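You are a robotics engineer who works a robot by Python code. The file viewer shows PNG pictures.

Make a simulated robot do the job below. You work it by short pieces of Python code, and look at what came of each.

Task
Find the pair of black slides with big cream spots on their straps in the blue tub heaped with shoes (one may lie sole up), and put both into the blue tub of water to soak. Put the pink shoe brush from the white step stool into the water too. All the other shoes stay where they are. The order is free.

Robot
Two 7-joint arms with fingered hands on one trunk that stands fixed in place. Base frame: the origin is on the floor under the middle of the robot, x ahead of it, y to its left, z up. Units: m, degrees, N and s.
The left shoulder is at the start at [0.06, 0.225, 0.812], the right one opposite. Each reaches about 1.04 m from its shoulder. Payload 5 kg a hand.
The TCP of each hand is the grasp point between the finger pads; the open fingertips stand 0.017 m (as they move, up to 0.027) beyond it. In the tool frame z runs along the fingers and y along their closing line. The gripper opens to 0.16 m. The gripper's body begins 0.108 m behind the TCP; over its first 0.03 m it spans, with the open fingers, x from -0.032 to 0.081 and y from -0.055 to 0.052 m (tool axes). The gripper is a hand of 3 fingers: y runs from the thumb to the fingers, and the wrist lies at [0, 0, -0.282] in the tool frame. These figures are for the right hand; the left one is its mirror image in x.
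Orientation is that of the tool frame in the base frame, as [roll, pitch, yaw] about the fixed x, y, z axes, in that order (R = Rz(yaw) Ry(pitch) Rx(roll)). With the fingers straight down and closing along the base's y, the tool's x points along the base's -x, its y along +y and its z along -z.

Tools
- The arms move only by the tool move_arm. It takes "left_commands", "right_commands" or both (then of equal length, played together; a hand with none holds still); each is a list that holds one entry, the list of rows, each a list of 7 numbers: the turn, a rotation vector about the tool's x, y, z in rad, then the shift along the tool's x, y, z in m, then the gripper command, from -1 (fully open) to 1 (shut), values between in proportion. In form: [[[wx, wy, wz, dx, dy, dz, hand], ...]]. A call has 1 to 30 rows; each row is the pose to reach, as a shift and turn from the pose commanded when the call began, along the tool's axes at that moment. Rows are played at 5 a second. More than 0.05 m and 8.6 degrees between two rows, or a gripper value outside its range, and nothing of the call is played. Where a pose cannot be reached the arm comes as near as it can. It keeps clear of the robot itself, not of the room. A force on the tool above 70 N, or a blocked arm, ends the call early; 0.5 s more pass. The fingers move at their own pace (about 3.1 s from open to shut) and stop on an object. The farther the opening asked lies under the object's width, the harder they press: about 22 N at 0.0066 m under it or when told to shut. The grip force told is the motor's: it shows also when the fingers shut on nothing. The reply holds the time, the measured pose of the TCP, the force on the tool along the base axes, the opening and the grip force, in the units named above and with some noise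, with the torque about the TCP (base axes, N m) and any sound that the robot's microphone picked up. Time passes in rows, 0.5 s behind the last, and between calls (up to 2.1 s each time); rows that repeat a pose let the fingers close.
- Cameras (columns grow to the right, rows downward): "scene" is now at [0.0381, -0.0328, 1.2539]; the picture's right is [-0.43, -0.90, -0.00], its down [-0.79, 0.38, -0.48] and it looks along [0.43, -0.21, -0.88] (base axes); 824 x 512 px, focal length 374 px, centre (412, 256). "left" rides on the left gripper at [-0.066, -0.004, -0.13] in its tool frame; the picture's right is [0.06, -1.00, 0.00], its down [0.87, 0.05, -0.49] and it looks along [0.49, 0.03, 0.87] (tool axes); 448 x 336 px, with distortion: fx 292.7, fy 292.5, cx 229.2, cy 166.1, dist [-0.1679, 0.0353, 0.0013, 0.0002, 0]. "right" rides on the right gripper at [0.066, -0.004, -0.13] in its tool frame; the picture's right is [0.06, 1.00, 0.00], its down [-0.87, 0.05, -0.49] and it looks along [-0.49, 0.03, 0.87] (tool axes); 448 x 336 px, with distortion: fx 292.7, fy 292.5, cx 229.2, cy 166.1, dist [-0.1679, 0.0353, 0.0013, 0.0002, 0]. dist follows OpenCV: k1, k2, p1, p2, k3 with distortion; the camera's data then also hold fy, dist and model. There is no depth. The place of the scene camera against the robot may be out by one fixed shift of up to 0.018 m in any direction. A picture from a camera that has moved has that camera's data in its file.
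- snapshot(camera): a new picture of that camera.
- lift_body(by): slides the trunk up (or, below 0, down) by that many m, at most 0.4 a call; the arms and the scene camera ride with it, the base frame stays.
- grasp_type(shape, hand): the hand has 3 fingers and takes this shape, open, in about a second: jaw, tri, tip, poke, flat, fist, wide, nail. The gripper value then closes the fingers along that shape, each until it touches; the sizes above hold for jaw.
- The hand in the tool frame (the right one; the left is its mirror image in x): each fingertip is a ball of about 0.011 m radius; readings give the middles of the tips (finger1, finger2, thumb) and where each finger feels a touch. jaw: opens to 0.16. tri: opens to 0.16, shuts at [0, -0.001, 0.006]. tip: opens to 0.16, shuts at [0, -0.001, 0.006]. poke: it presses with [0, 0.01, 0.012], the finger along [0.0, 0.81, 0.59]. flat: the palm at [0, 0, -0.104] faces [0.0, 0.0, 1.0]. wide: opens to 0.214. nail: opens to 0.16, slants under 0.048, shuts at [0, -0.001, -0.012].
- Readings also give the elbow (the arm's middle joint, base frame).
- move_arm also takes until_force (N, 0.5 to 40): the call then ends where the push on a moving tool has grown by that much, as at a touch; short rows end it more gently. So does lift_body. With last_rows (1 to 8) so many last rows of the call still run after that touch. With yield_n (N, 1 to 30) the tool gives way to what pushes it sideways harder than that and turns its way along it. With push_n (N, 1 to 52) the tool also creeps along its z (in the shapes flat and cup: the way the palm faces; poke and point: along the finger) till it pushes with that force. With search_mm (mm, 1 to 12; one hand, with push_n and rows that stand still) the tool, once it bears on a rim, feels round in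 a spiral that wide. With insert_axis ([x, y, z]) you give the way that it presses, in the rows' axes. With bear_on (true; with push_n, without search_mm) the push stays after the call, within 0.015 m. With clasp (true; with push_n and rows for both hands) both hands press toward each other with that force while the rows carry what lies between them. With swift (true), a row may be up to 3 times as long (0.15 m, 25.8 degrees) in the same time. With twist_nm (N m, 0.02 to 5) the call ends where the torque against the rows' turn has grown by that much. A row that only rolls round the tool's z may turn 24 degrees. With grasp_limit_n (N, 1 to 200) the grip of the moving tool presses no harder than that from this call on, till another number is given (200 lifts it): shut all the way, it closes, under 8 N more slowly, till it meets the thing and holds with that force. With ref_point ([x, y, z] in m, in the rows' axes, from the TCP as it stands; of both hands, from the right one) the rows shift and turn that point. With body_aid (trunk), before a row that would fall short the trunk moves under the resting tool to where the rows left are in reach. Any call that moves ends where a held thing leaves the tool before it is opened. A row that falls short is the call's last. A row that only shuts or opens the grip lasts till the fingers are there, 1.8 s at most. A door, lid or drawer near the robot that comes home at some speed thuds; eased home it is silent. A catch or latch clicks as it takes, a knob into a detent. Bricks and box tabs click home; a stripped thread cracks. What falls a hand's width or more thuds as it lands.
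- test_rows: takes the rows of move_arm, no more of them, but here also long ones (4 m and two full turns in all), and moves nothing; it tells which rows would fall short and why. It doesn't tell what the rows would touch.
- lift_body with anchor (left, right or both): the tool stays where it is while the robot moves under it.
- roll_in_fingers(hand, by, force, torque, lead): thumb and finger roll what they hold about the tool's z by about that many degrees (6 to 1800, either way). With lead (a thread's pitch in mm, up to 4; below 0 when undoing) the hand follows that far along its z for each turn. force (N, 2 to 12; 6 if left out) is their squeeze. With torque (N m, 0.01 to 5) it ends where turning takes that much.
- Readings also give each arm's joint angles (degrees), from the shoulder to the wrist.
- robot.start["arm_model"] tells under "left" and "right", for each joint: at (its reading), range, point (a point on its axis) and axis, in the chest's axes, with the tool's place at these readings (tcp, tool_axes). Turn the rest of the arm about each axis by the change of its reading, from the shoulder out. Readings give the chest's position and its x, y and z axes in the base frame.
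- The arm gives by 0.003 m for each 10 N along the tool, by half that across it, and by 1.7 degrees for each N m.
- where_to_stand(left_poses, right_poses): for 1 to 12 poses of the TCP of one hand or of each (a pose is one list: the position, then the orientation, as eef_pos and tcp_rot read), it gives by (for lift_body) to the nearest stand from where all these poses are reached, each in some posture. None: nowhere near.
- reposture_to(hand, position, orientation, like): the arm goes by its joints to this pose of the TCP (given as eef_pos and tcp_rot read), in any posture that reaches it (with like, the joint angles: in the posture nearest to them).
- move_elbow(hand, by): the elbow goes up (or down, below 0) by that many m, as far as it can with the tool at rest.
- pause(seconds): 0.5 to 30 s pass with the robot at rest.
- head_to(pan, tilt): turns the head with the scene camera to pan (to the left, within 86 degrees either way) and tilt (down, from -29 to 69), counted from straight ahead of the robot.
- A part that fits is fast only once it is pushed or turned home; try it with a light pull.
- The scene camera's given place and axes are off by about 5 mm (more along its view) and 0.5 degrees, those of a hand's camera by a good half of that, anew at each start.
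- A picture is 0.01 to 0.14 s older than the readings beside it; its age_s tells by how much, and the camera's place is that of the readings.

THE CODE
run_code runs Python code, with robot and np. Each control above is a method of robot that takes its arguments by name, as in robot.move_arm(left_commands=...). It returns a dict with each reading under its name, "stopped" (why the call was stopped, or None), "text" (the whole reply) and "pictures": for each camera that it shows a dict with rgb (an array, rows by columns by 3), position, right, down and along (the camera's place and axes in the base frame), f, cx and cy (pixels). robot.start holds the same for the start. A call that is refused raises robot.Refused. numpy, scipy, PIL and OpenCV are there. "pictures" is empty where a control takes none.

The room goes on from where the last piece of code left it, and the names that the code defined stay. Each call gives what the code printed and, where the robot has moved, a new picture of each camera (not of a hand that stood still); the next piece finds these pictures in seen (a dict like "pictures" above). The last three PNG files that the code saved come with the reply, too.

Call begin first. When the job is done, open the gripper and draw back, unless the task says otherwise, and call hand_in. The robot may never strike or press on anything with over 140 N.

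Request:
begin()

```text
The code runs in /workdir/runs/start0.
time_s: 0.0
left_eef_pos: [0.651, -0.0046, 0.4139]
left_tcp_rot: [-180.0, 0.0, -180.0]
left_force: [0.3, -0.2, -0.2]
left_ft_torque: [-0.02, -0.02, 0.02]
left_gripper_width: 0.1599
left_gripper_force: 0.1
left_shape: jaw
left_fingertips: [[-0.0153, 0.0916, 0.0065], [0.0152, 0.0911, 0.0057], [-0.0005, -0.0929, 0.0046]]
left_joint angles: [-25.6, 72.8, -15.1, 75.9, -18.8, 45.6, 103.9]
left_elbow: [0.4231, 0.1027, 0.9433]
right_eef_pos: [0.0692, -0.6843, 0.4291]
right_tcp_rot: [-180.0, 0.0, 180.0]
right_force: [0.0, -0.8, 0.4]
right_ft_torque: [-0.03, -0.01, 0.0]
right_gripper_width: 0.1597
right_gripper_force: 0.0
right_shape: jaw
right_fingertips: [[0.015, 0.0904, 0.0068], [-0.0146, 0.0903, 0.0071], [-0.0003, -0.0919, 0.0049]]
right_joint angles: [112.2, 32.8, 29.6, 115.4, -54.3, 24.6, -142.4]
right_elbow: [-0.0118, -0.5537, 1.0313]
trunk travel left (down, up): [-0.2, 0.39]
chest position: [0.0005, -0.0006, 0.8131]
chest axes: [[1.0, 0.0, -0.0001], [0.0, 1.0, 0.0002], [0.0001, -0.0002, 1.0]]
head pan, tilt: [-25.6, 61.4]
at 0 s; pictures: scene, right, left
```

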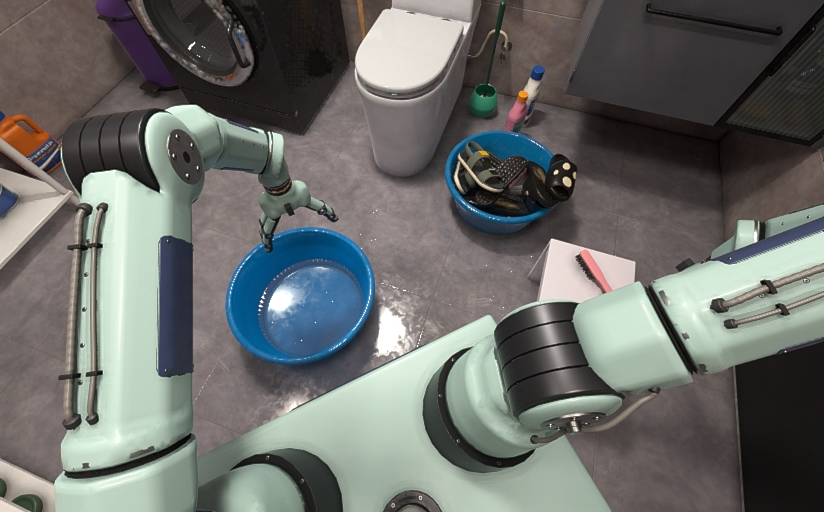

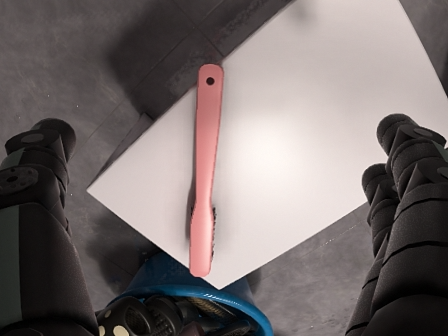

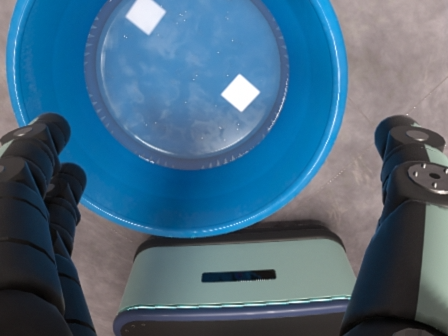

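```python
import numpy as np, cv2
from PIL import Image
from scipy.spatial.transform import Rotation as Rot
S=robot.start
print(S.keys())
for k,p in S['pictures'].items():
    print(k,{a:(b if a!='rgb' else b.shape) for a,b in p.items()})
print(S['arm_model'])
def crop(p,box,s,name):
    im=Image.fromarray(p['rgb']).crop(box); im=im.resize((im.width*s,im.height*s),Image.LANCZOS); im.save(name)
crop(S['pictures']['scene'],(430,110,650,310),5,'a.png')
crop(S['pictures']['right'],(0,0,448,336),2,'b.png')
```

```text
dict_keys(['stopped', 'text', 'time_s', 'left_eef_pos', 'left_tcp_rot', 'left_force', 'left_ft_torque', 'left_gripper_width', 'left_gripper_force', 'left_shape', 'left_fingertips', 'left_joint angles', 'left_elbow', 'right_eef_pos', 'right_tcp_rot', 'right_force', 'right_ft_torque', 'right_gripper_width', 'right_gripper_force', 'right_shape', 'right_fingertips', 'right_joint angles', 'right_elbow', 'trunk travel left (down, up)', 'chest position', 'chest axes', 'head pan, tilt', 'pictures', 'arm_model'])
scene {'position': array([ 0.0381, -0.0328,  1.2539]), 'right': array([-4.319e-01, -9.019e-01, -2.000e-04]), 'down': array([-0.7919,  0.3793, -0.4786]), 'along': array([ 0.4318, -0.2066, -0.878 ]), 'f': 373.6, 'cx': 412.0, 'cy': 256.0, 'age_s': 0.047, 'rgb': (512, 824, 3)}
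right {'position': array([ 0.0036, -0.6881,  0.5601]), 'right': array([-0.0621,  0.9981,  0.0014]), 'down': array([0.8694, 0.0534, 0.4912]), 'along': array([ 0.4902,  0.0317, -0.8711]), 'f': 292.7, 'cx': 229.2, 'cy': 166.1, 'fy': 292.5, 'dist': array([-0.1679,  0.0353,  0.0013,  0.0002,  0.    ]), 'model': 'radial', 'age_s': 0.045, 'rgb': (336, 448, 3)}
left {'position': array([ 0.7162, -0.0087,  0.5459]), 'right': array([-6.160e-02, -9.981e-01,  1.000e-04]), 'down': array([-0.8694,  0.0538,  0.4911]), 'along': array([-0.4902,  0.0301, -0.8711]), 'f': 292.7, 'cx': 229.2, 'cy': 166.1, 'fy': 292.5, 'dist': array([-0.1679,  0.0353,  0.0013,  0.0002,  0.    ]), 'model': 'radial', 'age_s': 0.026, 'rgb': (336, 448, 3)}
{'left': {'at': [-25.56, 72.82, -15.07, 75.86, -18.84, 45.56, 103.95], 'range': [[-129.0, 129.0], [-84.0, 118.0], [-147.0, 147.0], [2.0, 147.0], [-164.0, 164.0], [-164.0, 164.0], [-172.0, 172.0]], 'point': [[0.06, 0.1664, -0.1604], [0.06, 0.225, 0.0], [0.1638, 0.1905, 0.0505], [0.4205, 0.1019, 0.1331], [0.5138, 0.062, 0.0699], [0.6505, -0.0041, -0.1164], [0.6505, -0.0041, -0.1864]], 'axis': [[-0.0001, 0.3431, 0.9393], [0.4315, 0.8474, -0.3095], [-0.8619, 0.2859, -0.4189], [0.3474, 0.9346, -0.0769], [-0.5688, 0.2753, 0.775], [0.2087, 0.8405, 0.5], [-0.0001, 0.0003, 1.0]], 'slides': [False, False, False, False, False, False, False], 'tcp': [0.6505, -0.0042, -0.3981], 'tool_axes': [[-1.0, 0.0, -0.0001], [0.0, 1.0, -0.0003], [0.0001, -0.0003, -1.0]]}, 'right': {'at': [112.18, 32.75, 29.59, 115.37, -54.35, 24.62, -142.44], 'range': [[-129.0, 129.0], [-84.0, 118.0], [-147.0, 147.0], [2.0, 147.0], [-164.0, 164.0], [-164.0, 164.0], [-172.0, 172.0]], 'point': [[0.06, -0.1661, -0.1603], [0.06, -0.2247, 0.0001], [0.0353, -0.3161, 0.0747], [-0.0151, -0.5547, 0.2198], [0.0092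, -0.6219, 0.1239], [0.0695, -0.6849, -0.1], [0.0695, -0.685, -0.17]], 'axis': [[0.0001, 0.3427, -0.9395], [0.926, -0.3547, -0.1293], [-0.2043, -0.7588, 0.6184], [0.962, -0.0388, 0.2703], [0.2512, -0.2623, -0.9317], [0.6865, 0.5277, -0.5003], [0.0, -0.0003, -1.0]], 'slides': [False, False, False, False, False, False, False], 'tcp': [0.0695, -0.685, -0.3817], 'tool_axes': [[-1.0, 0.0, 0.0], [0.0, 1.0, -0.0003], [0.0, -0.0003, -1.0]]}}
at 0 s; pictures: a.png, b.png
```

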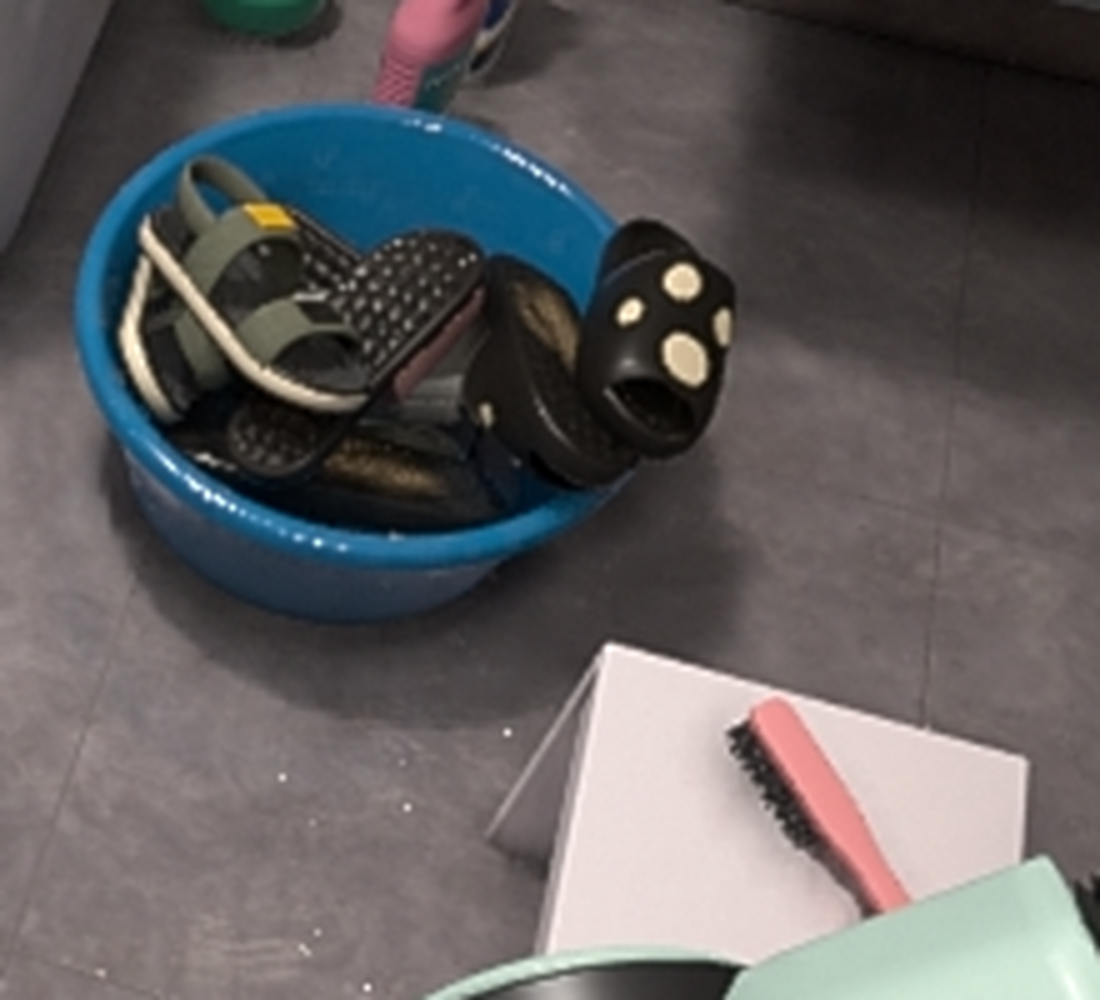

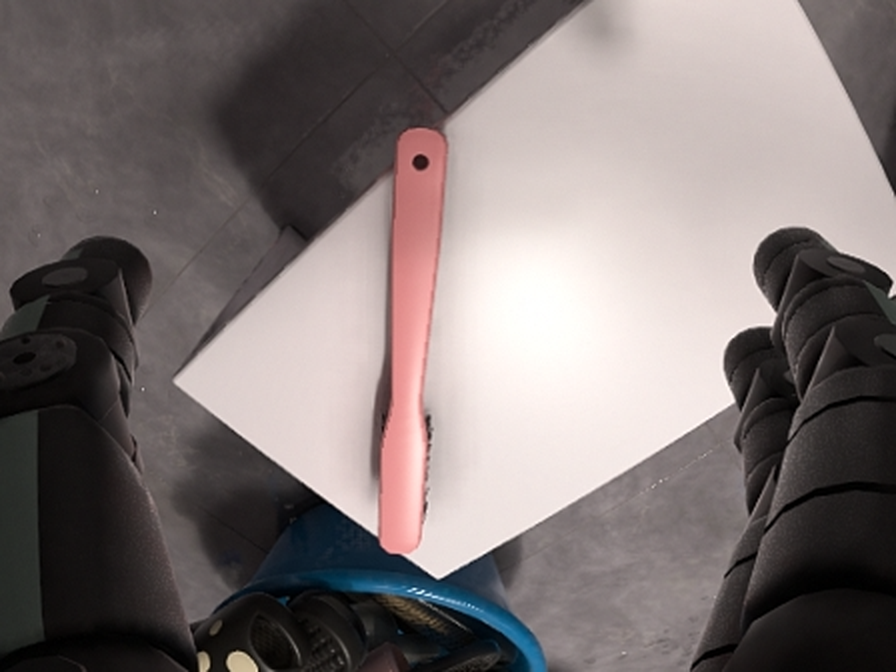

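```python
def ray(p,u,v):
    if 'dist' in p:
        K=np.array([[p['f'],0,p['cx']],[0,p['fy'],p['cy']],[0,0,1]])
        x,y=cv2.undistortPoints(np.array([[[u,v]]],float),K,np.array(p['dist']))[0,0]
    else:
        x=(u-p['cx'])/p['f']; y=(v-p['cy'])/p['f']
    d=x*np.array(p['right'])+y*np.array(p['down'])+np.array(p['along'])
    return np.array(p['position']),d/np.linalg.norm(d)
def onz(p,u,v,z):
    o,d=ray(p,u,v); return o+d*(z-o[2])/d[2]
def tri(*obs):
    A=np.zeros((3,3));b=np.zeros(3);R=[ray(*o) for o in obs]
    for o,d in R:
        M=np.eye(3)-np.outer(d,d);A+=M;b+=M@o
    X=np.linalg.solve(A,b)
    return X,[round(float(np.linalg.norm(np.cross(X-o,d))),4) for o,d in R]
def proj(p,X):
    X=np.atleast_2d(X)-p['position']
    c=np.stack([X@p['right'],X@p['down'],X@p['along']],1)
    if 'dist' in p:
        K=np.array([[p['f'],0,p['cx']],[0,p['fy'],p['cy']],[0,0,1]])
        return cv2.projectPoints(c,np.zeros(3),np.zeros(3),K,np.array(p['dist']))[0][:,0]
    return np.stack([p['cx']+p['f']*c[:,0]/c[:,2],p['cy']+p['f']*c[:,1]/c[:,2]],1)
np.set_printoptions(precision=4,suppress=True)
sc0=S['pictures']['scene'];r0=S['pictures']['right'];l0=S['pictures']['left']
print('stool c1',tri((sc0,552,239),(r0,219,289)))
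print('stool c2',tri((sc0,635.5,262),(r0,87,190)))
print('brush head',tri((sc0,583.5,250.5),(r0,199.5,276)))
for z in (0.2,0.25,.3): print(z,onz(r0,210,81,z),onz(r0,199.5,276,z))
for z in (0.15,0.2,0.25):
    print(z,'shoe tub',[onz(sc0,u,v,z) for u,v in [(446,170),(500,131),(505,222),(553,160)]])
    print(z,'water tub',[onz(sc0,u,v,z) for u,v in [(227,300),(375,285),(310,228),(295,364)]])
    print(z,'water tub L',[onz(l0,u,v,z) for u,v in [(7,60),(347,70),(190,238)]])
print(S['text'])
```

```text
stool c1 (array([ 0.3905, -0.6799,  0.267 ]), [0.0004, 0.0004])
stool c2 (array([ 0.2167, -0.857 ,  0.2649]), [0.0017, 0.0017])
brush head (array([ 0.302 , -0.7069,  0.3157]), [0.0004, 0.0004])
0.2 [ 0.0876 -0.706   0.2   ] [ 0.4426 -0.7154  0.2   ]
0.25 [ 0.076  -0.7036  0.25  ] [ 0.3816 -0.7116  0.25  ]
0.3 [ 0.0643 -0.7011  0.3   ] [ 0.3207 -0.7078  0.3   ]
0.15 shoe tub [array([ 0.8644, -0.5733,  0.15  ]), array([ 0.953 , -0.8723,  0.15  ]), array([ 0.5624, -0.6488,  0.15  ]), array([ 0.7285, -0.9749,  0.15  ])]
0.15 water tub [array([0.6908, 0.3036, 0.15  ]), array([ 0.5364, -0.1388,  0.15  ]), array([ 0.8365, -0.0181,  0.15  ]), array([0.4054, 0.1687, 0.15  ])]
0.15 water tub L [array([0.6889, 0.3136, 0.15  ]), array([ 0.634 , -0.1647,  0.15  ]), array([0.3471, 0.0859, 0.15  ])]
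0.2 shoe tub [array([ 0.827 , -0.5489,  0.2   ]), array([ 0.9116, -0.8342,  0.2   ]), array([ 0.5387, -0.6209,  0.2   ]), array([ 0.6973, -0.9323,  0.2   ])]
0.2 water tub [array([0.6612, 0.2883, 0.2   ]), array([ 0.5138, -0.134 ,  0.2   ]), array([ 0.8004, -0.0188,  0.2   ]), array([0.3887, 0.1596, 0.2   ])]
0.2 water tub L [array([0.6924, 0.2729, 0.2   ]), array([ 0.6444, -0.145 ,  0.2   ]), array([0.3937, 0.0739, 0.2   ])]
0.25 shoe tub [array([ 0.7896, -0.5244,  0.25  ]), array([ 0.8702, -0.7962,  0.25  ]), array([ 0.5149, -0.593 ,  0.25  ]), array([ 0.666 , -0.8896,  0.25  ])]
0.25 water tub [array([0.6317, 0.2731, 0.25  ]), array([ 0.4913, -0.1292,  0.25  ]), array([ 0.7642, -0.0194,  0.25  ]), array([0.3721, 0.1504, 0.25  ])]
0.25 water tub L [array([0.6958, 0.2322, 0.25  ]), array([ 0.6548, -0.1253,  0.25  ]), array([0.4403, 0.062 , 0.25  ])]
time_s: 0.0
left_eef_pos: [0.651, -0.0046, 0.4139]
left_tcp_rot: [-180.0, 0.0, -180.0]
left_force: [0.3, -0.2, -0.2]
left_ft_torque: [-0.02, -0.02, 0.02]
left_gripper_width: 0.1599
left_gripper_force: 0.1
left_shape: jaw
left_fingertips: [[-0.0153, 0.0916, 0.0065], [0.0152, 0.0911, 0.0057], [-0.0005, -0.0929, 0.0046]]
left_joint angles: [-25.6, 72.8, -15.1, 75.9, -18.8, 45.6, 103.9]
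left_elbow: [0.4231, 0.1027, 0.9433]
right_eef_pos: [0.0692, -0.6843, 0.4291]
right_tcp_rot: [-180.0, 0.0, 180.0]
right_force: [0.0, -0.8, 0.4]
right_ft_torque: [-0.03, -0.01, 0.0]
right_gripper_width: 0.1597
right_gripper_force: 0.0
right_shape: jaw
right_fingertips: [[0.015, 0.0904, 0.0068], [-0.0146, 0.0903, 0.0071], [-0.0003, -0.0919, 0.0049]]
right_joint angles: [112.2, 32.8, 29.6, 115.4, -54.3, 24.6, -142.4]
right_elbow: [-0.0118, -0.5537, 1.0313]
trunk travel left (down, up): [-0.2, 0.39]
chest position: [0.0005, -0.0006, 0.8131]
chest axes: [[1.0, 0.0, -0.0001], [0.0, 1.0, 0.0002], [0.0001, -0.0002, 1.0]]
head pan, tilt: [-25.6, 61.4]
at 0 s; pictures: none, as the robot has not moved
```

```python
last={'r':S}
def Rm(rpy): return Rot.from_euler('xyz',rpy,degrees=True).as_matrix()
def rpy(R): return Rot.from_matrix(R).as_euler('xyz',degrees=True)
def pose(h='right'):
    r=last['r']; return np.array(r[h+'_eef_pos']),Rm(r[h+'_tcp_rot'])
grip={'right':-1.0,'left':-1.0}
def show(r,h='right'):
    print('t',r['time_s'],'stop',r['stopped'],'pos',r[h+'_eef_pos'],'rot',r[h+'_tcp_rot'],'F',r[h+'_force'],'T',r[h+'_ft_torque'],'w',r[h+'_gripper_width'],'gf',r[h+'_gripper_force'])
    for l in r['text'].split('\n'):
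        if any(k in l.lower() for k in ('sound','touch','short','heard','thud','left the')): print('   ',l)
def keep(r,h='right'):
    last['r']=r; show(r,h); return r
def mkrows(h,wps,step=0.03,astep=6,g=None,hold=0):
    p0,R0=pose(h); rows=[]; pa,Ra=p0,R0; ga=grip[h]
    for w in wps:
        pb=np.array(w[0],float) if w[0] is not None else pa
        Rb=w[1] if w[1] is not None else Ra
        gb=w[2] if len(w)>2 else (ga if g is None else g)
        rv=Rot.from_matrix(Ra.T@Rb).as_rotvec()
        n=max(1,int(np.ceil(max(np.linalg.norm(pb-pa)/step,np.degrees(np.linalg.norm(rv))/astep))))
        for i in range(1,n+1):
            t=i/n; p=pa+(pb-pa)*t; R=Ra@Rot.from_rotvec(rv*t).as_matrix()
            rows.append(list(Rot.from_matrix(R0.T@R).as_rotvec())+list(R0.T@(p-p0))+[gb])
        pa,Ra,ga=pb,Rb,gb
    rows+= [rows[-1]]*hold
    return [[float(x) for x in r] for r in rows]
def go(h,wps,step=0.03,astep=6,g=None,hold=0,**kw):
    rows=mkrows(h,wps,step,astep,g,hold)
    assert len(rows)<=30,len(rows)
    r=robot.move_arm(**{h+'_commands':[rows]},**kw); grip[h]=rows[-1][6]
    return keep(r,h)
def test(h,wps,step=0.05,astep=8):
    rows=mkrows(h,wps,step,astep)
    r=robot.test_rows(**{h+'_commands':[rows]}); print(r['text'] if isinstance(r,dict) else r)
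def snap(c):
    r=robot.snapshot(camera=c); return r['pictures'][c]
def save(p,name,s=2,box=None):
    crop(p,box or (0,0,p['rgb'].shape[1],p['rgb'].shape[0]),s,name)
keep(robot.head_to(pan=-55,tilt=35)); sA=snap('scene'); save(sA,'a.png',1)
keep(robot.head_to(pan=-45,tilt=55)); sB=snap('scene')
p,R=pose()
go('right',[([0.14,-0.62,0.46],R)])
r1=snap('right'); save(r1,'b.png')
```

```text
t 1.3 stop None pos [0.0692, -0.6843, 0.4291] rot [-180.0, 0.0, 180.0] F [-0.5, -0.6, 0.6] T [0.03, 0.04, -0.02] w 0.1597 gf 0.0
t 2.6 stop None pos [0.0692, -0.6843, 0.4292] rot [-180.0, 0.0, 180.0] F [0.1, -0.1, 0.0] T [0.0, 0.0, 0.01] w 0.1597 gf 0.1
t 3.8 stop None pos [0.1404, -0.6209, 0.4608] rot [-179.9, 0.0, 180.0] F [0.7, 0.1, -0.1] T [0.01, 0.02, 0.02] w 0.1598 gf 0.1
at 4 s; pictures: scene, right, a.png, b.png
```

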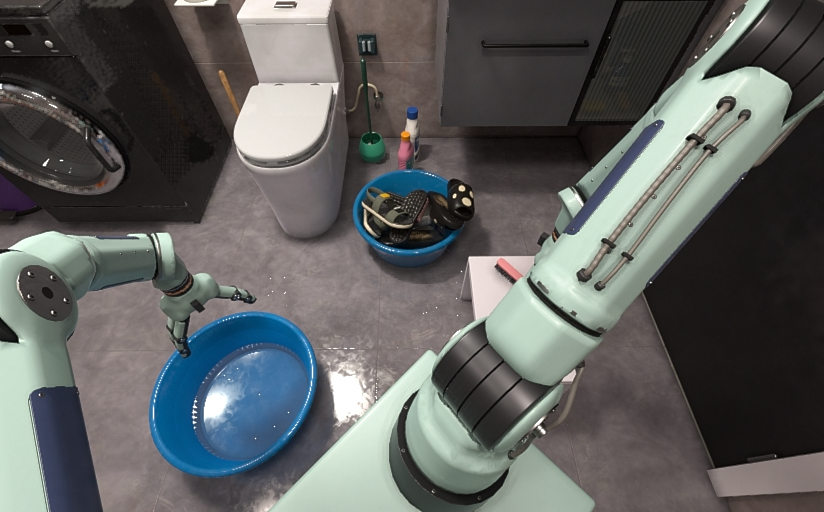

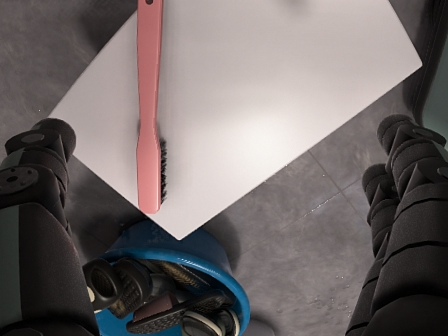

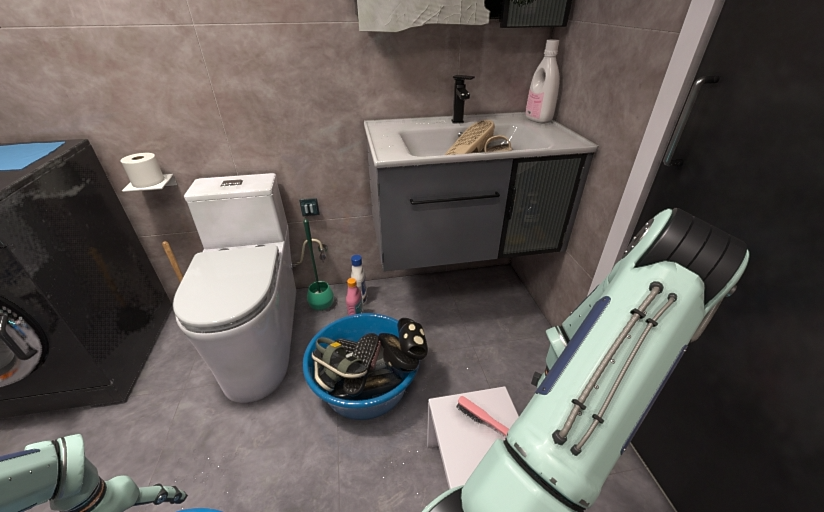

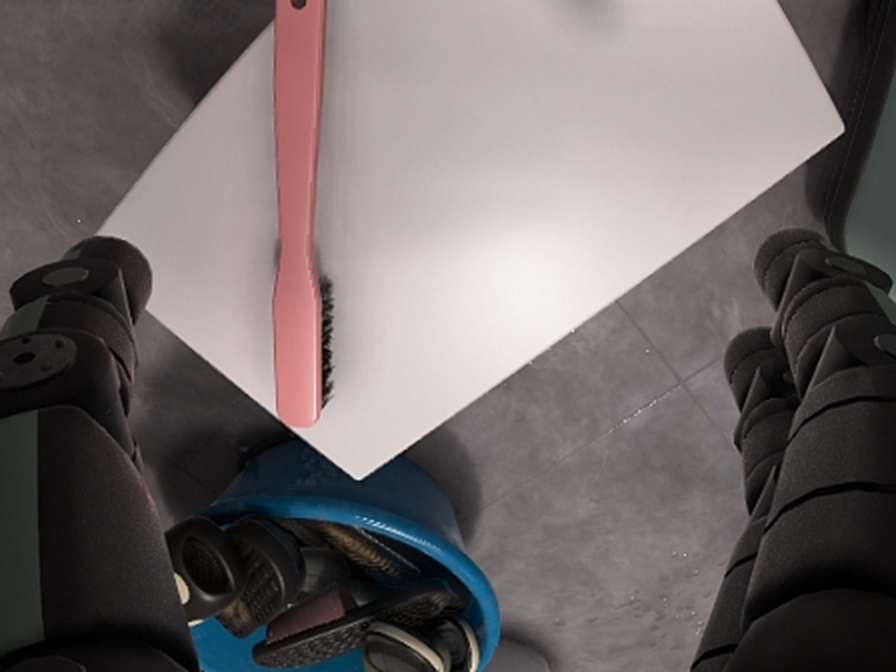

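```python
print('hole',tri((r0,210.2,81),(r1,149.5,1.5)))
print('head end',tri((r0,199.5,276),(r1,149,213)))
print('neck',tri((r0,203,200),(r1,148,124)))
print('corner',tri((r0,219,289),(r1,179.5,240)))
for z in (.28,.3): 
  print([onz(r0,u,v,z) for u,v in [(197,100),(223,100),(195.5,160),(215,160),(194.5,197),(211,197),(190.5,235),(212,235)]])
save(sA,'a.png',8,(420,370,540,460))
```

```text
hole (array([ 0.0694, -0.7026,  0.2811]), [0.001, 0.001])
head end (array([ 0.2979, -0.7068,  0.3192]), [0.0006, 0.0006])
neck (array([ 0.1908, -0.7041,  0.3045]), [0.0003, 0.0003])
corner (array([ 0.3875, -0.68  ,  0.2693]), [0.0004, 0.0004])
[array([ 0.0886, -0.7142,  0.28  ]), array([ 0.0871, -0.6886,  0.28  ]), array([ 0.1559, -0.715 ,  0.28  ]), array([ 0.1546, -0.6938,  0.28  ]), array([ 0.2053, -0.7159,  0.28  ]), array([ 0.204 , -0.6966,  0.28  ]), array([ 0.2657, -0.7212,  0.28  ]), array([ 0.2637, -0.6936,  0.28  ])]
[array([ 0.0825, -0.7123,  0.3   ]), array([ 0.0812, -0.6886,  0.3   ]), array([ 0.145 , -0.7131,  0.3   ]), array([ 0.1438, -0.6934,  0.3   ]), array([ 0.1909, -0.714 ,  0.3   ]), array([ 0.1897, -0.696 ,  0.3   ]), array([ 0.2469, -0.7188,  0.3   ]), array([ 0.2451, -0.6932,  0.3   ])]
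at 4 s; pictures: a.png
```

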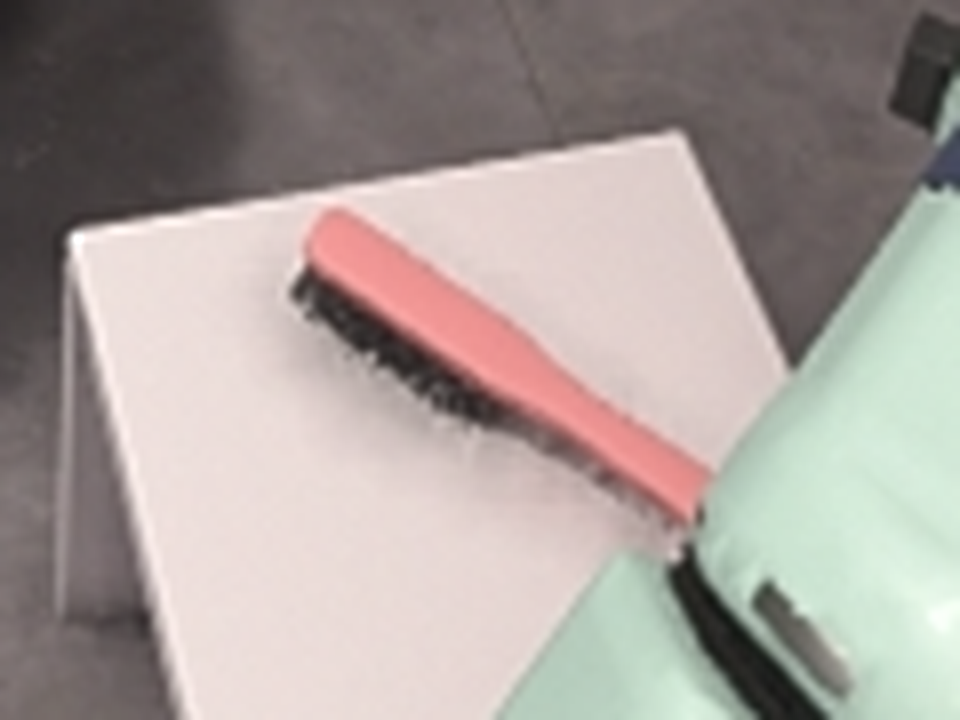

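```python
keep(robot.head_to(pan=35,tilt=50)); sC=snap('scene'); save(sC,'a.png',1)
keep(robot.head_to(pan=5,tilt=60)); sD=snap('scene')
p,R=pose('left')
go('left',[([0.72,0.12,0.52],R)])
l1=snap('left'); save(l1,'b.png',2)
save(sc0,'c.png',5,(215,215,390,375))
```

```text
t 5.7 stop None pos [0.1401, -0.6208, 0.4607] rot [-180.0, 0.0, 180.0] F [0.0, -0.5, -0.1] T [0.01, -0.01, 0.01] w 0.1598 gf 0.1
t 7.0 stop None pos [0.1401, -0.6208, 0.4607] rot [-180.0, 0.0, 180.0] F [0.3, -0.4, 0.0] T [-0.02, 0.0, -0.01] w 0.1598 gf 0.1
t 8.7 stop None pos [0.7194, 0.1216, 0.5196] rot [-179.9, 0.0, 179.9] F [0.3, 0.8, -0.6] T [0.04, 0.0, -0.02] w 0.1599 gf 0.1
at 9 s; pictures: scene, left, a.png, b.png, c.png
```

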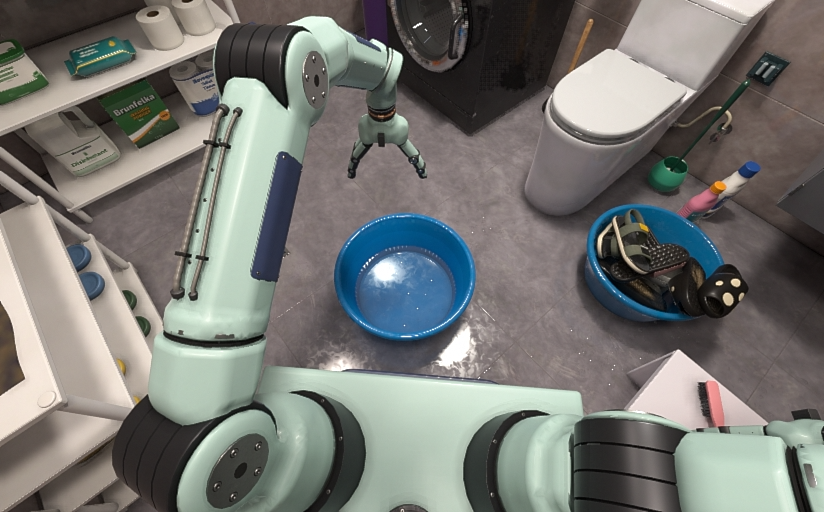

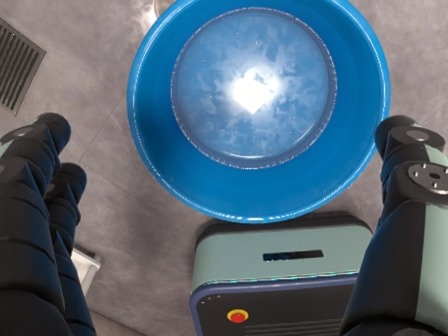

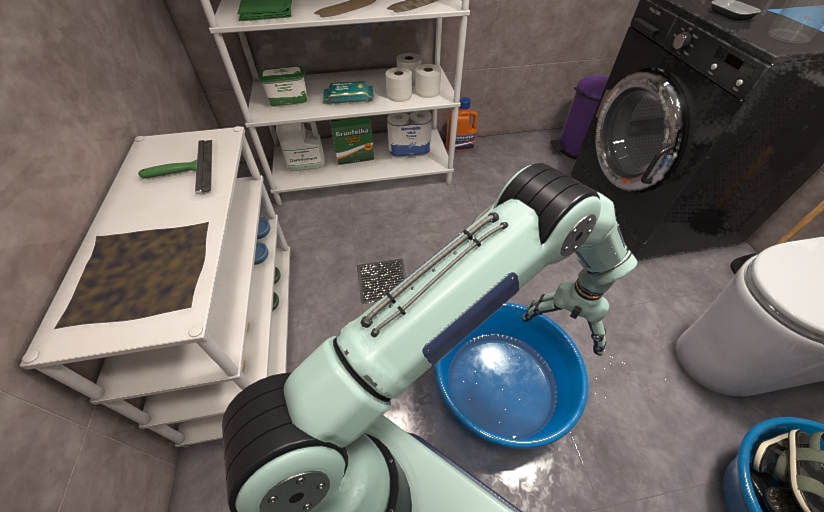

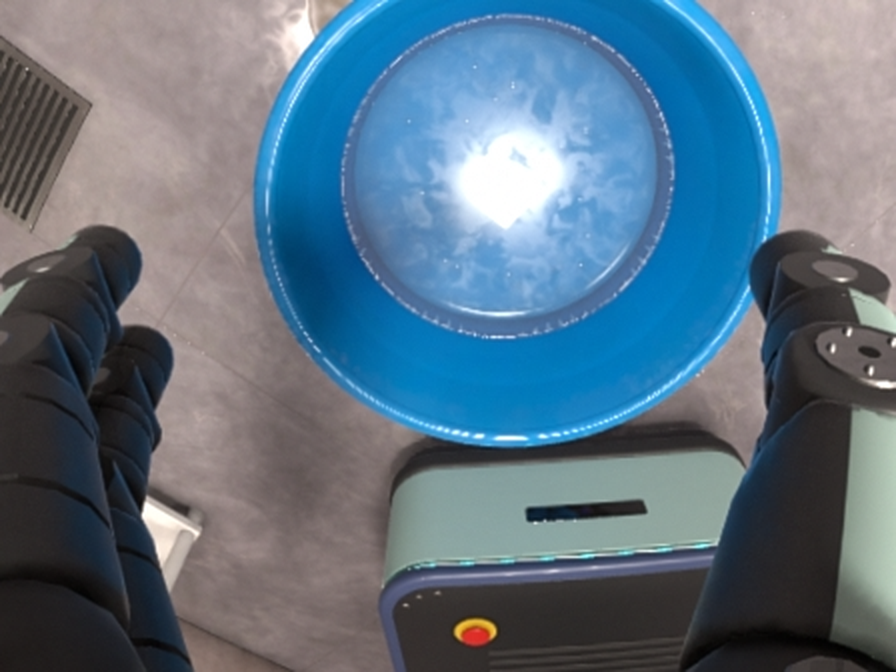

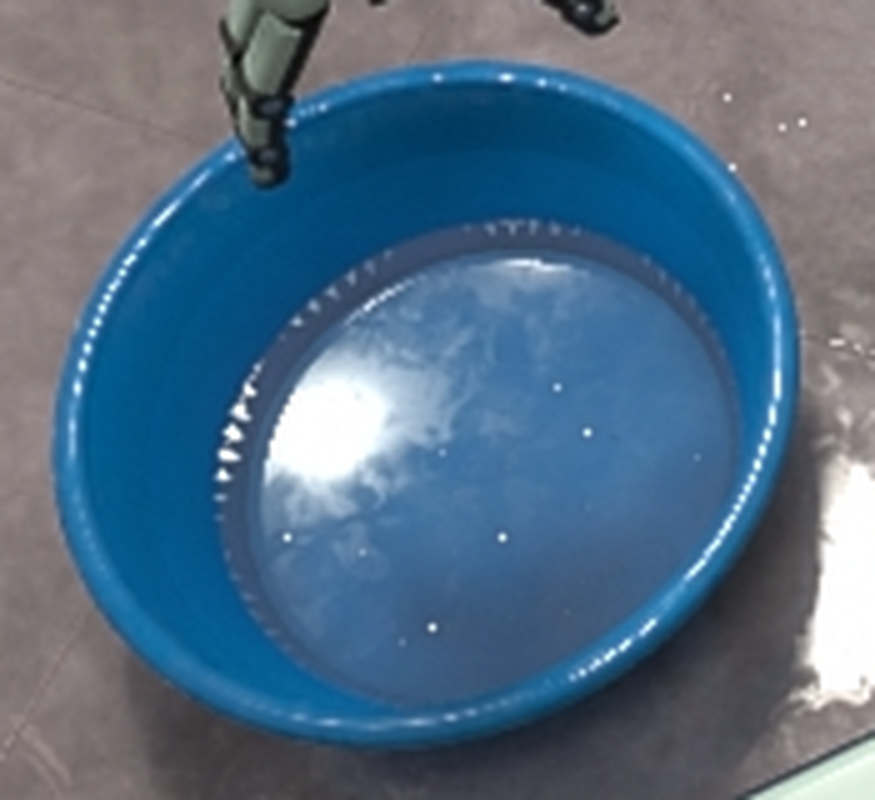

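```python
from scipy.optimize import least_squares
def fitcirc(obs,x0):
    def f(x): return [np.linalg.norm(onz(p,u,v,x[2])[:2]-x[:2])-x[3] for p,u,v in obs]
    r=least_squares(f,x0); return r.x,np.abs(r.fun).max()
c5=lambda u,v:(sc0,215+u/5,215+v/5)
rim=[(l1,u/2,v/2) for u,v in [(254,200),(782,190),(510,447),(300,355),(700,375),(310,45)]]+[c5(*a) for a in [(52,470),(802,350),(480,60),(390,747),(160,680),(700,620),(150,210)]]+[(l0,7,60),(l0,348,70),(l0,190,238)]
print('rim',fitcirc(rim,[.6,.07,.2,.2]))
wl=[(l1,u/2,v/2) for u,v in [(341,185),(675,170),(505,339),(510,13),(390,295),(625,290)]]+[c5(*a) for a in [(214,480),(520,218),(300,305),(290,670),(690,285)]]+[(l0,84,65),(l0,289,65),(l0,187,170)]
print('water',fitcirc(wl,[.6,.07,.05,.15]))
p,R=pose('left')
go('left',[([0.62,0.45,0.56],R)],step=0.04)
```

```text
rim (array([0.6072, 0.0754, 0.1789, 0.2318]), np.float64(0.004353758713703637))
water (array([0.6103, 0.0759, 0.0401, 0.1817]), np.float64(0.005102356377517853))
t 10.9 stop None pos [0.6193, 0.4491, 0.5619] rot [-179.8, 0.2, -180.0] F [-0.3, -0.5, -0.6] T [0.03, -0.01, 0.0] w 0.1599 gf 0.2
at 11 s; pictures: scene, left
```

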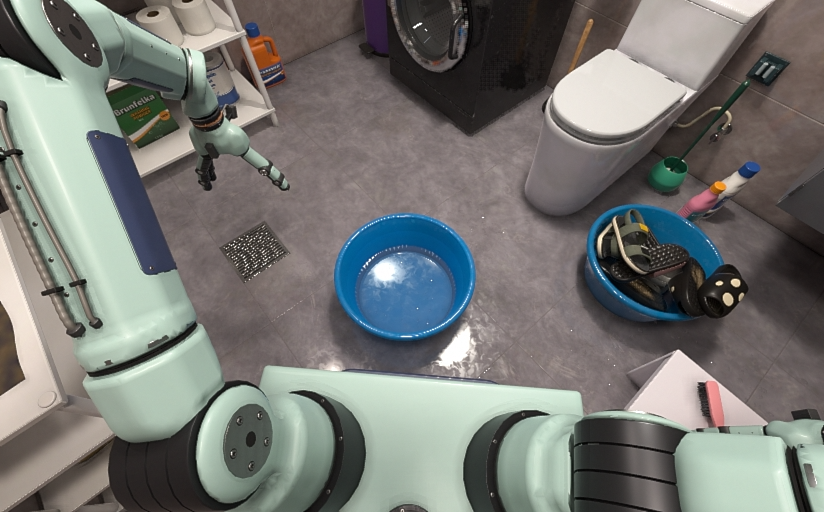

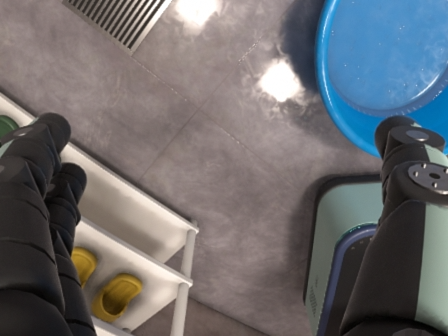

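```python
AM=S['arm_model']
def fk(h,q,chest=None):
    m=AM[h]; R=np.eye(3); t=np.zeros(3); pts=[]
    for i in range(7):
        a=np.array(m['axis'][i]); a=a/np.linalg.norm(a); c=np.array(m['point'][i])
        pts.append(R@c+t)
        Ri=Rot.from_rotvec(a*np.radians(q[i]-m['at'][i])).as_matrix()
        t=t+R@(c-Ri@c); R=R@Ri
    ch=np.array(last['r']['chest position']) if chest is None else np.array([0,0,chest])
    return R@np.array(m['tcp'])+t+ch, R@np.array(m['tool_axes']).T, np.array(pts)+ch
print(fk('right',last['r']['right_joint angles'])[0],last['r']['right_eef_pos'],last['r']['right_joint angles'])
RD=np.diag([-1.,1,-1])
def Rz(a): return Rot.from_euler('z',a,degrees=True).as_matrix()
def Ry(a): return Rot.from_euler('y',a,degrees=True).as_matrix()
def Rx(a): return Rot.from_euler('x',a,degrees=True).as_matrix()
def ori(az,tilt,spin=0): return Rz(az)@Ry(-tilt)@Rz(spin)@RD
def ik(h,p,R,q0=None,chest=None):
    q0=np.array(last['r'][h+'_joint angles'] if q0 is None else q0,float); rg=np.array(AM[h]['range'])
    def f(q):
        a,b,_=fk(h,q,chest); return np.r_[(a-p)*1000,Rot.from_matrix(b.T@R).as_rotvec()*300,(q-q0)*0.01]
    r=least_squares(f,np.clip(q0,rg[:,0]+2.1,rg[:,1]-2.1),bounds=(rg[:,0]+2,rg[:,1]-2))
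    return r.x.round(0),round(np.linalg.norm(r.fun[:6]),1)
test('right',[([0.3,-0.6,0.55],ori(-15,0)),([0.5,-0.64,0.52],ori(-30,0))])
keep(robot.head_to(pan=-40,tilt=52))
go('right',[([0.3,-0.6,0.55],ori(-15,0)),([0.5,-0.64,0.52],ori(-30,0))])
r2=snap('right'); save(r2,'a.png',3)
print(last['r']['right_joint angles'],last['r']['chest position'])
```

```text
[ 0.1407 -0.6213  0.4631] [0.1402, -0.6208, 0.4607] [98.8, 24.4, 23.9, 126.8, -57.7, 19.8, -124.4]
every row is in reach
right fingertips at the last pose, as now bent (base frame): [[0.532, -0.555, 0.514], [0.558, -0.57, 0.514], [0.454, -0.72, 0.515]]
t 12.4 stop None pos [0.1401, -0.6207, 0.4608] rot [-180.0, 0.0, 180.0] F [-0.2, 0.0, -0.9] T [-0.03, 0.0, 0.0] w 0.1598 gf 0.2
t 15.6 stop None pos [0.5007, -0.6407, 0.5193] rot [179.8, -0.4, 149.7] F [0.7, 0.6, -0.1] T [-0.01, 0.0, -0.02] w 0.1598 gf 0.1
[58.2, 39.8, 25.4, 85.6, -57.3, 60.4, -91.3] [-0.0007, 0.0005, 0.8119]
at 16 s; pictures: scene, right, a.png
```

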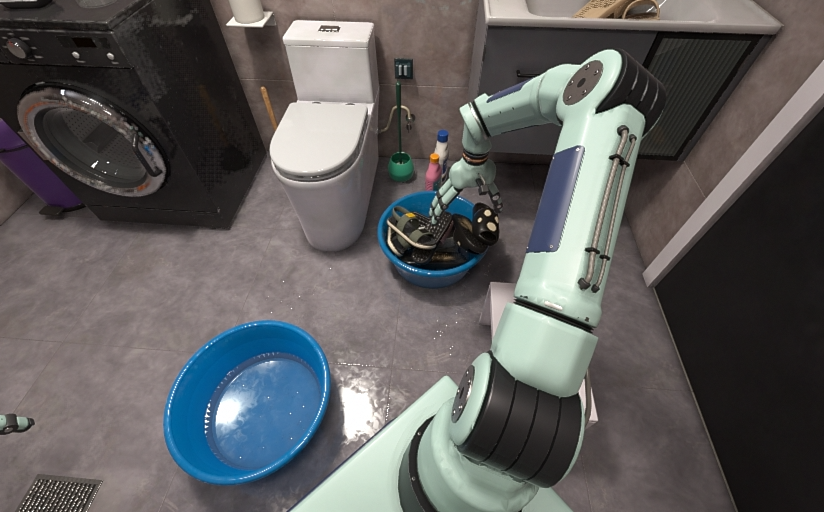

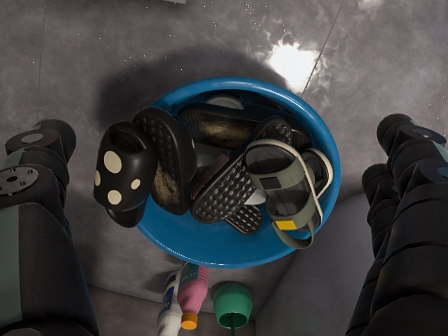

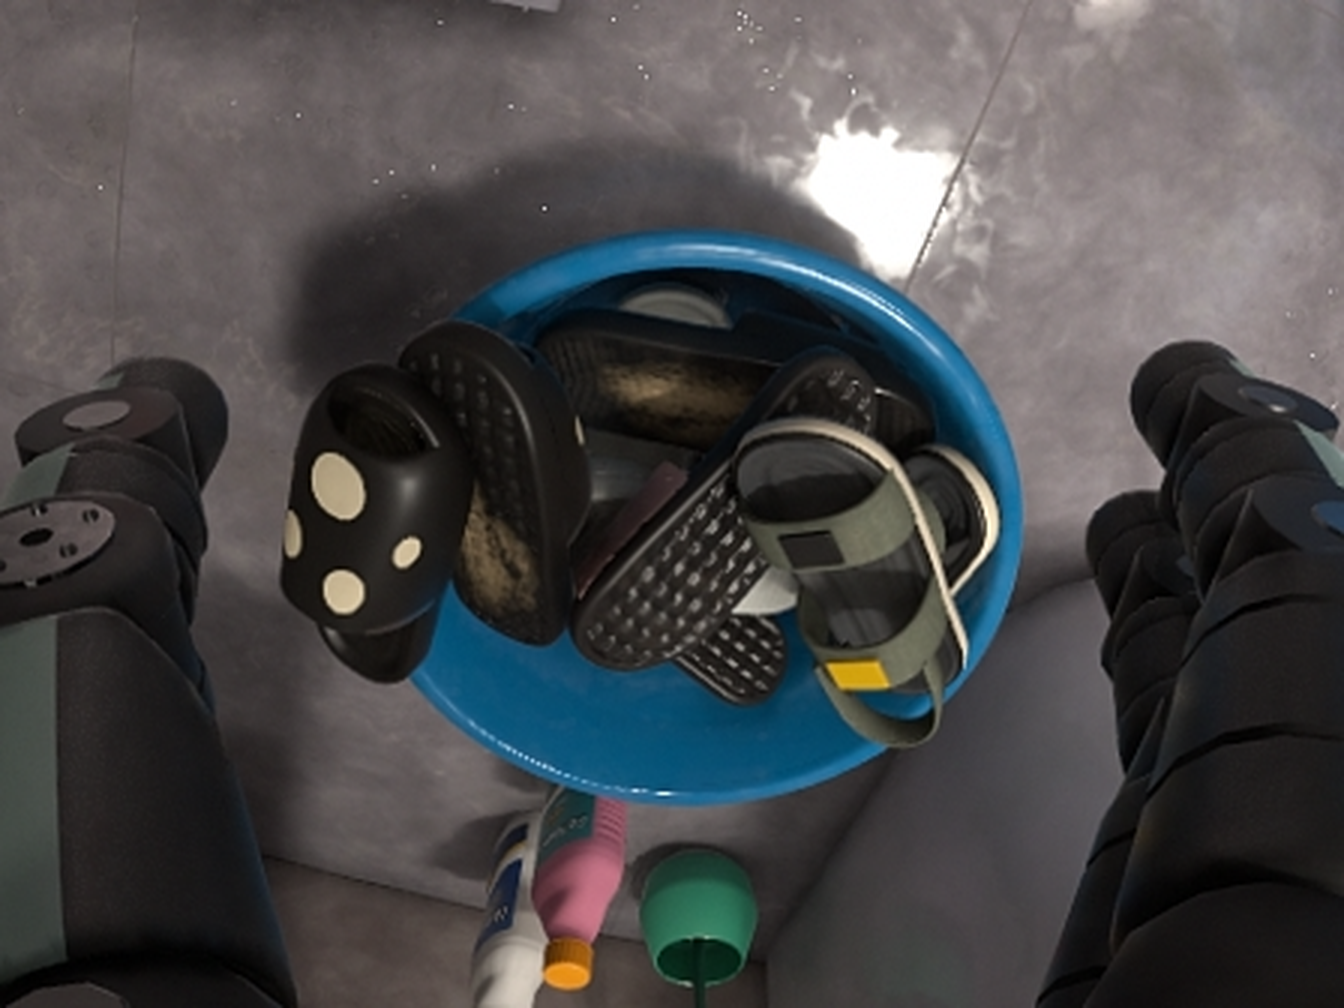

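```python
for z in (0.5,0.6,0.7,0.8): print(z,[onz(sC,u,v,z)[:2] for u,v in [(245,128),(205,340)]])
print('foot',onz(sC,283,305,0),onz(sC,180,445,0))
print(last['r']['left_elbow'],last['r']['left_joint angles'])
def bright(p,name,s=3,box=None,gam=0.6):
    q=dict(p); q['rgb']=(255*(p['rgb']/255.)**gam).astype(np.uint8); save(q,name,s,box)
test('right',[([0.60,-0.56,0.45],ori(-70,0))])
go('right',[([0.60,-0.56,0.45],ori(-70,0))])
r3=snap('right'); bright(r3,'a.png',3)
print(last['r']['right_joint angles'],last['r']['chest position'])
test('right',[([0.46,-0.80,0.46],ori(-10,0))])
go('right',[([0.46,-0.80,0.46],ori(-10,0))])
r4=snap('right'); bright(r4,'b.png',3)
print(last['r']['right_joint angles'],last['r']['chest position'])
```

```text
0.5 [array([0.7328, 1.3058]), array([0.103 , 0.6658])]
0.6 [array([0.6435, 1.1431]), array([0.0954, 0.5861])]
0.7 [array([0.5542, 0.9804]), array([0.0878, 0.5065])]
0.8 [array([0.4649, 0.8177]), array([0.0803, 0.4268])]
foot [0.4146 0.9414 0.    ] [-0.1251  0.8164  0.    ]
[0.3438, 0.3683, 1.0561] [7.7, 40.8, -18.4, 86.9, -23.8, 54.6, 60.5]
every row is in reach
right fingertips at the last pose, as now bent (base frame): [[0.679, -0.514, 0.445], [0.689, -0.542, 0.445], [0.513, -0.591, 0.445]]
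t 17.5 stop None pos [0.5994, -0.5597, 0.4503] rot [-180.0, 0.5, 110.2] F [-0.5, -0.6, -0.2] T [0.0, -0.02, 0.0] w 0.1598 gf 0.0
[42.1, 51.4, 16.8, 77.7, -57.3, 56.4, -40.1] [-0.0007, 0.0003, 0.8123]
every row is in reach
right fingertips at the last pose, as now bent (base frame): [[0.461, -0.709, 0.454], [0.491, -0.714, 0.454], [0.445, -0.891, 0.455]]
t 19.9 stop None pos [0.4597, -0.8008, 0.4595] rot [179.7, 0.0, 170.3] F [-0.4, 0.0, -0.2] T [0.02, -0.03, 0.0] w 0.1598 gf 0.1
[66.9, 56.1, 28.1, 55.1, -60.2, 71.5, -136.8] [0.0007, -0.0002, 0.8138]
at 20 s; pictures: scene, right, a.png, b.png
```

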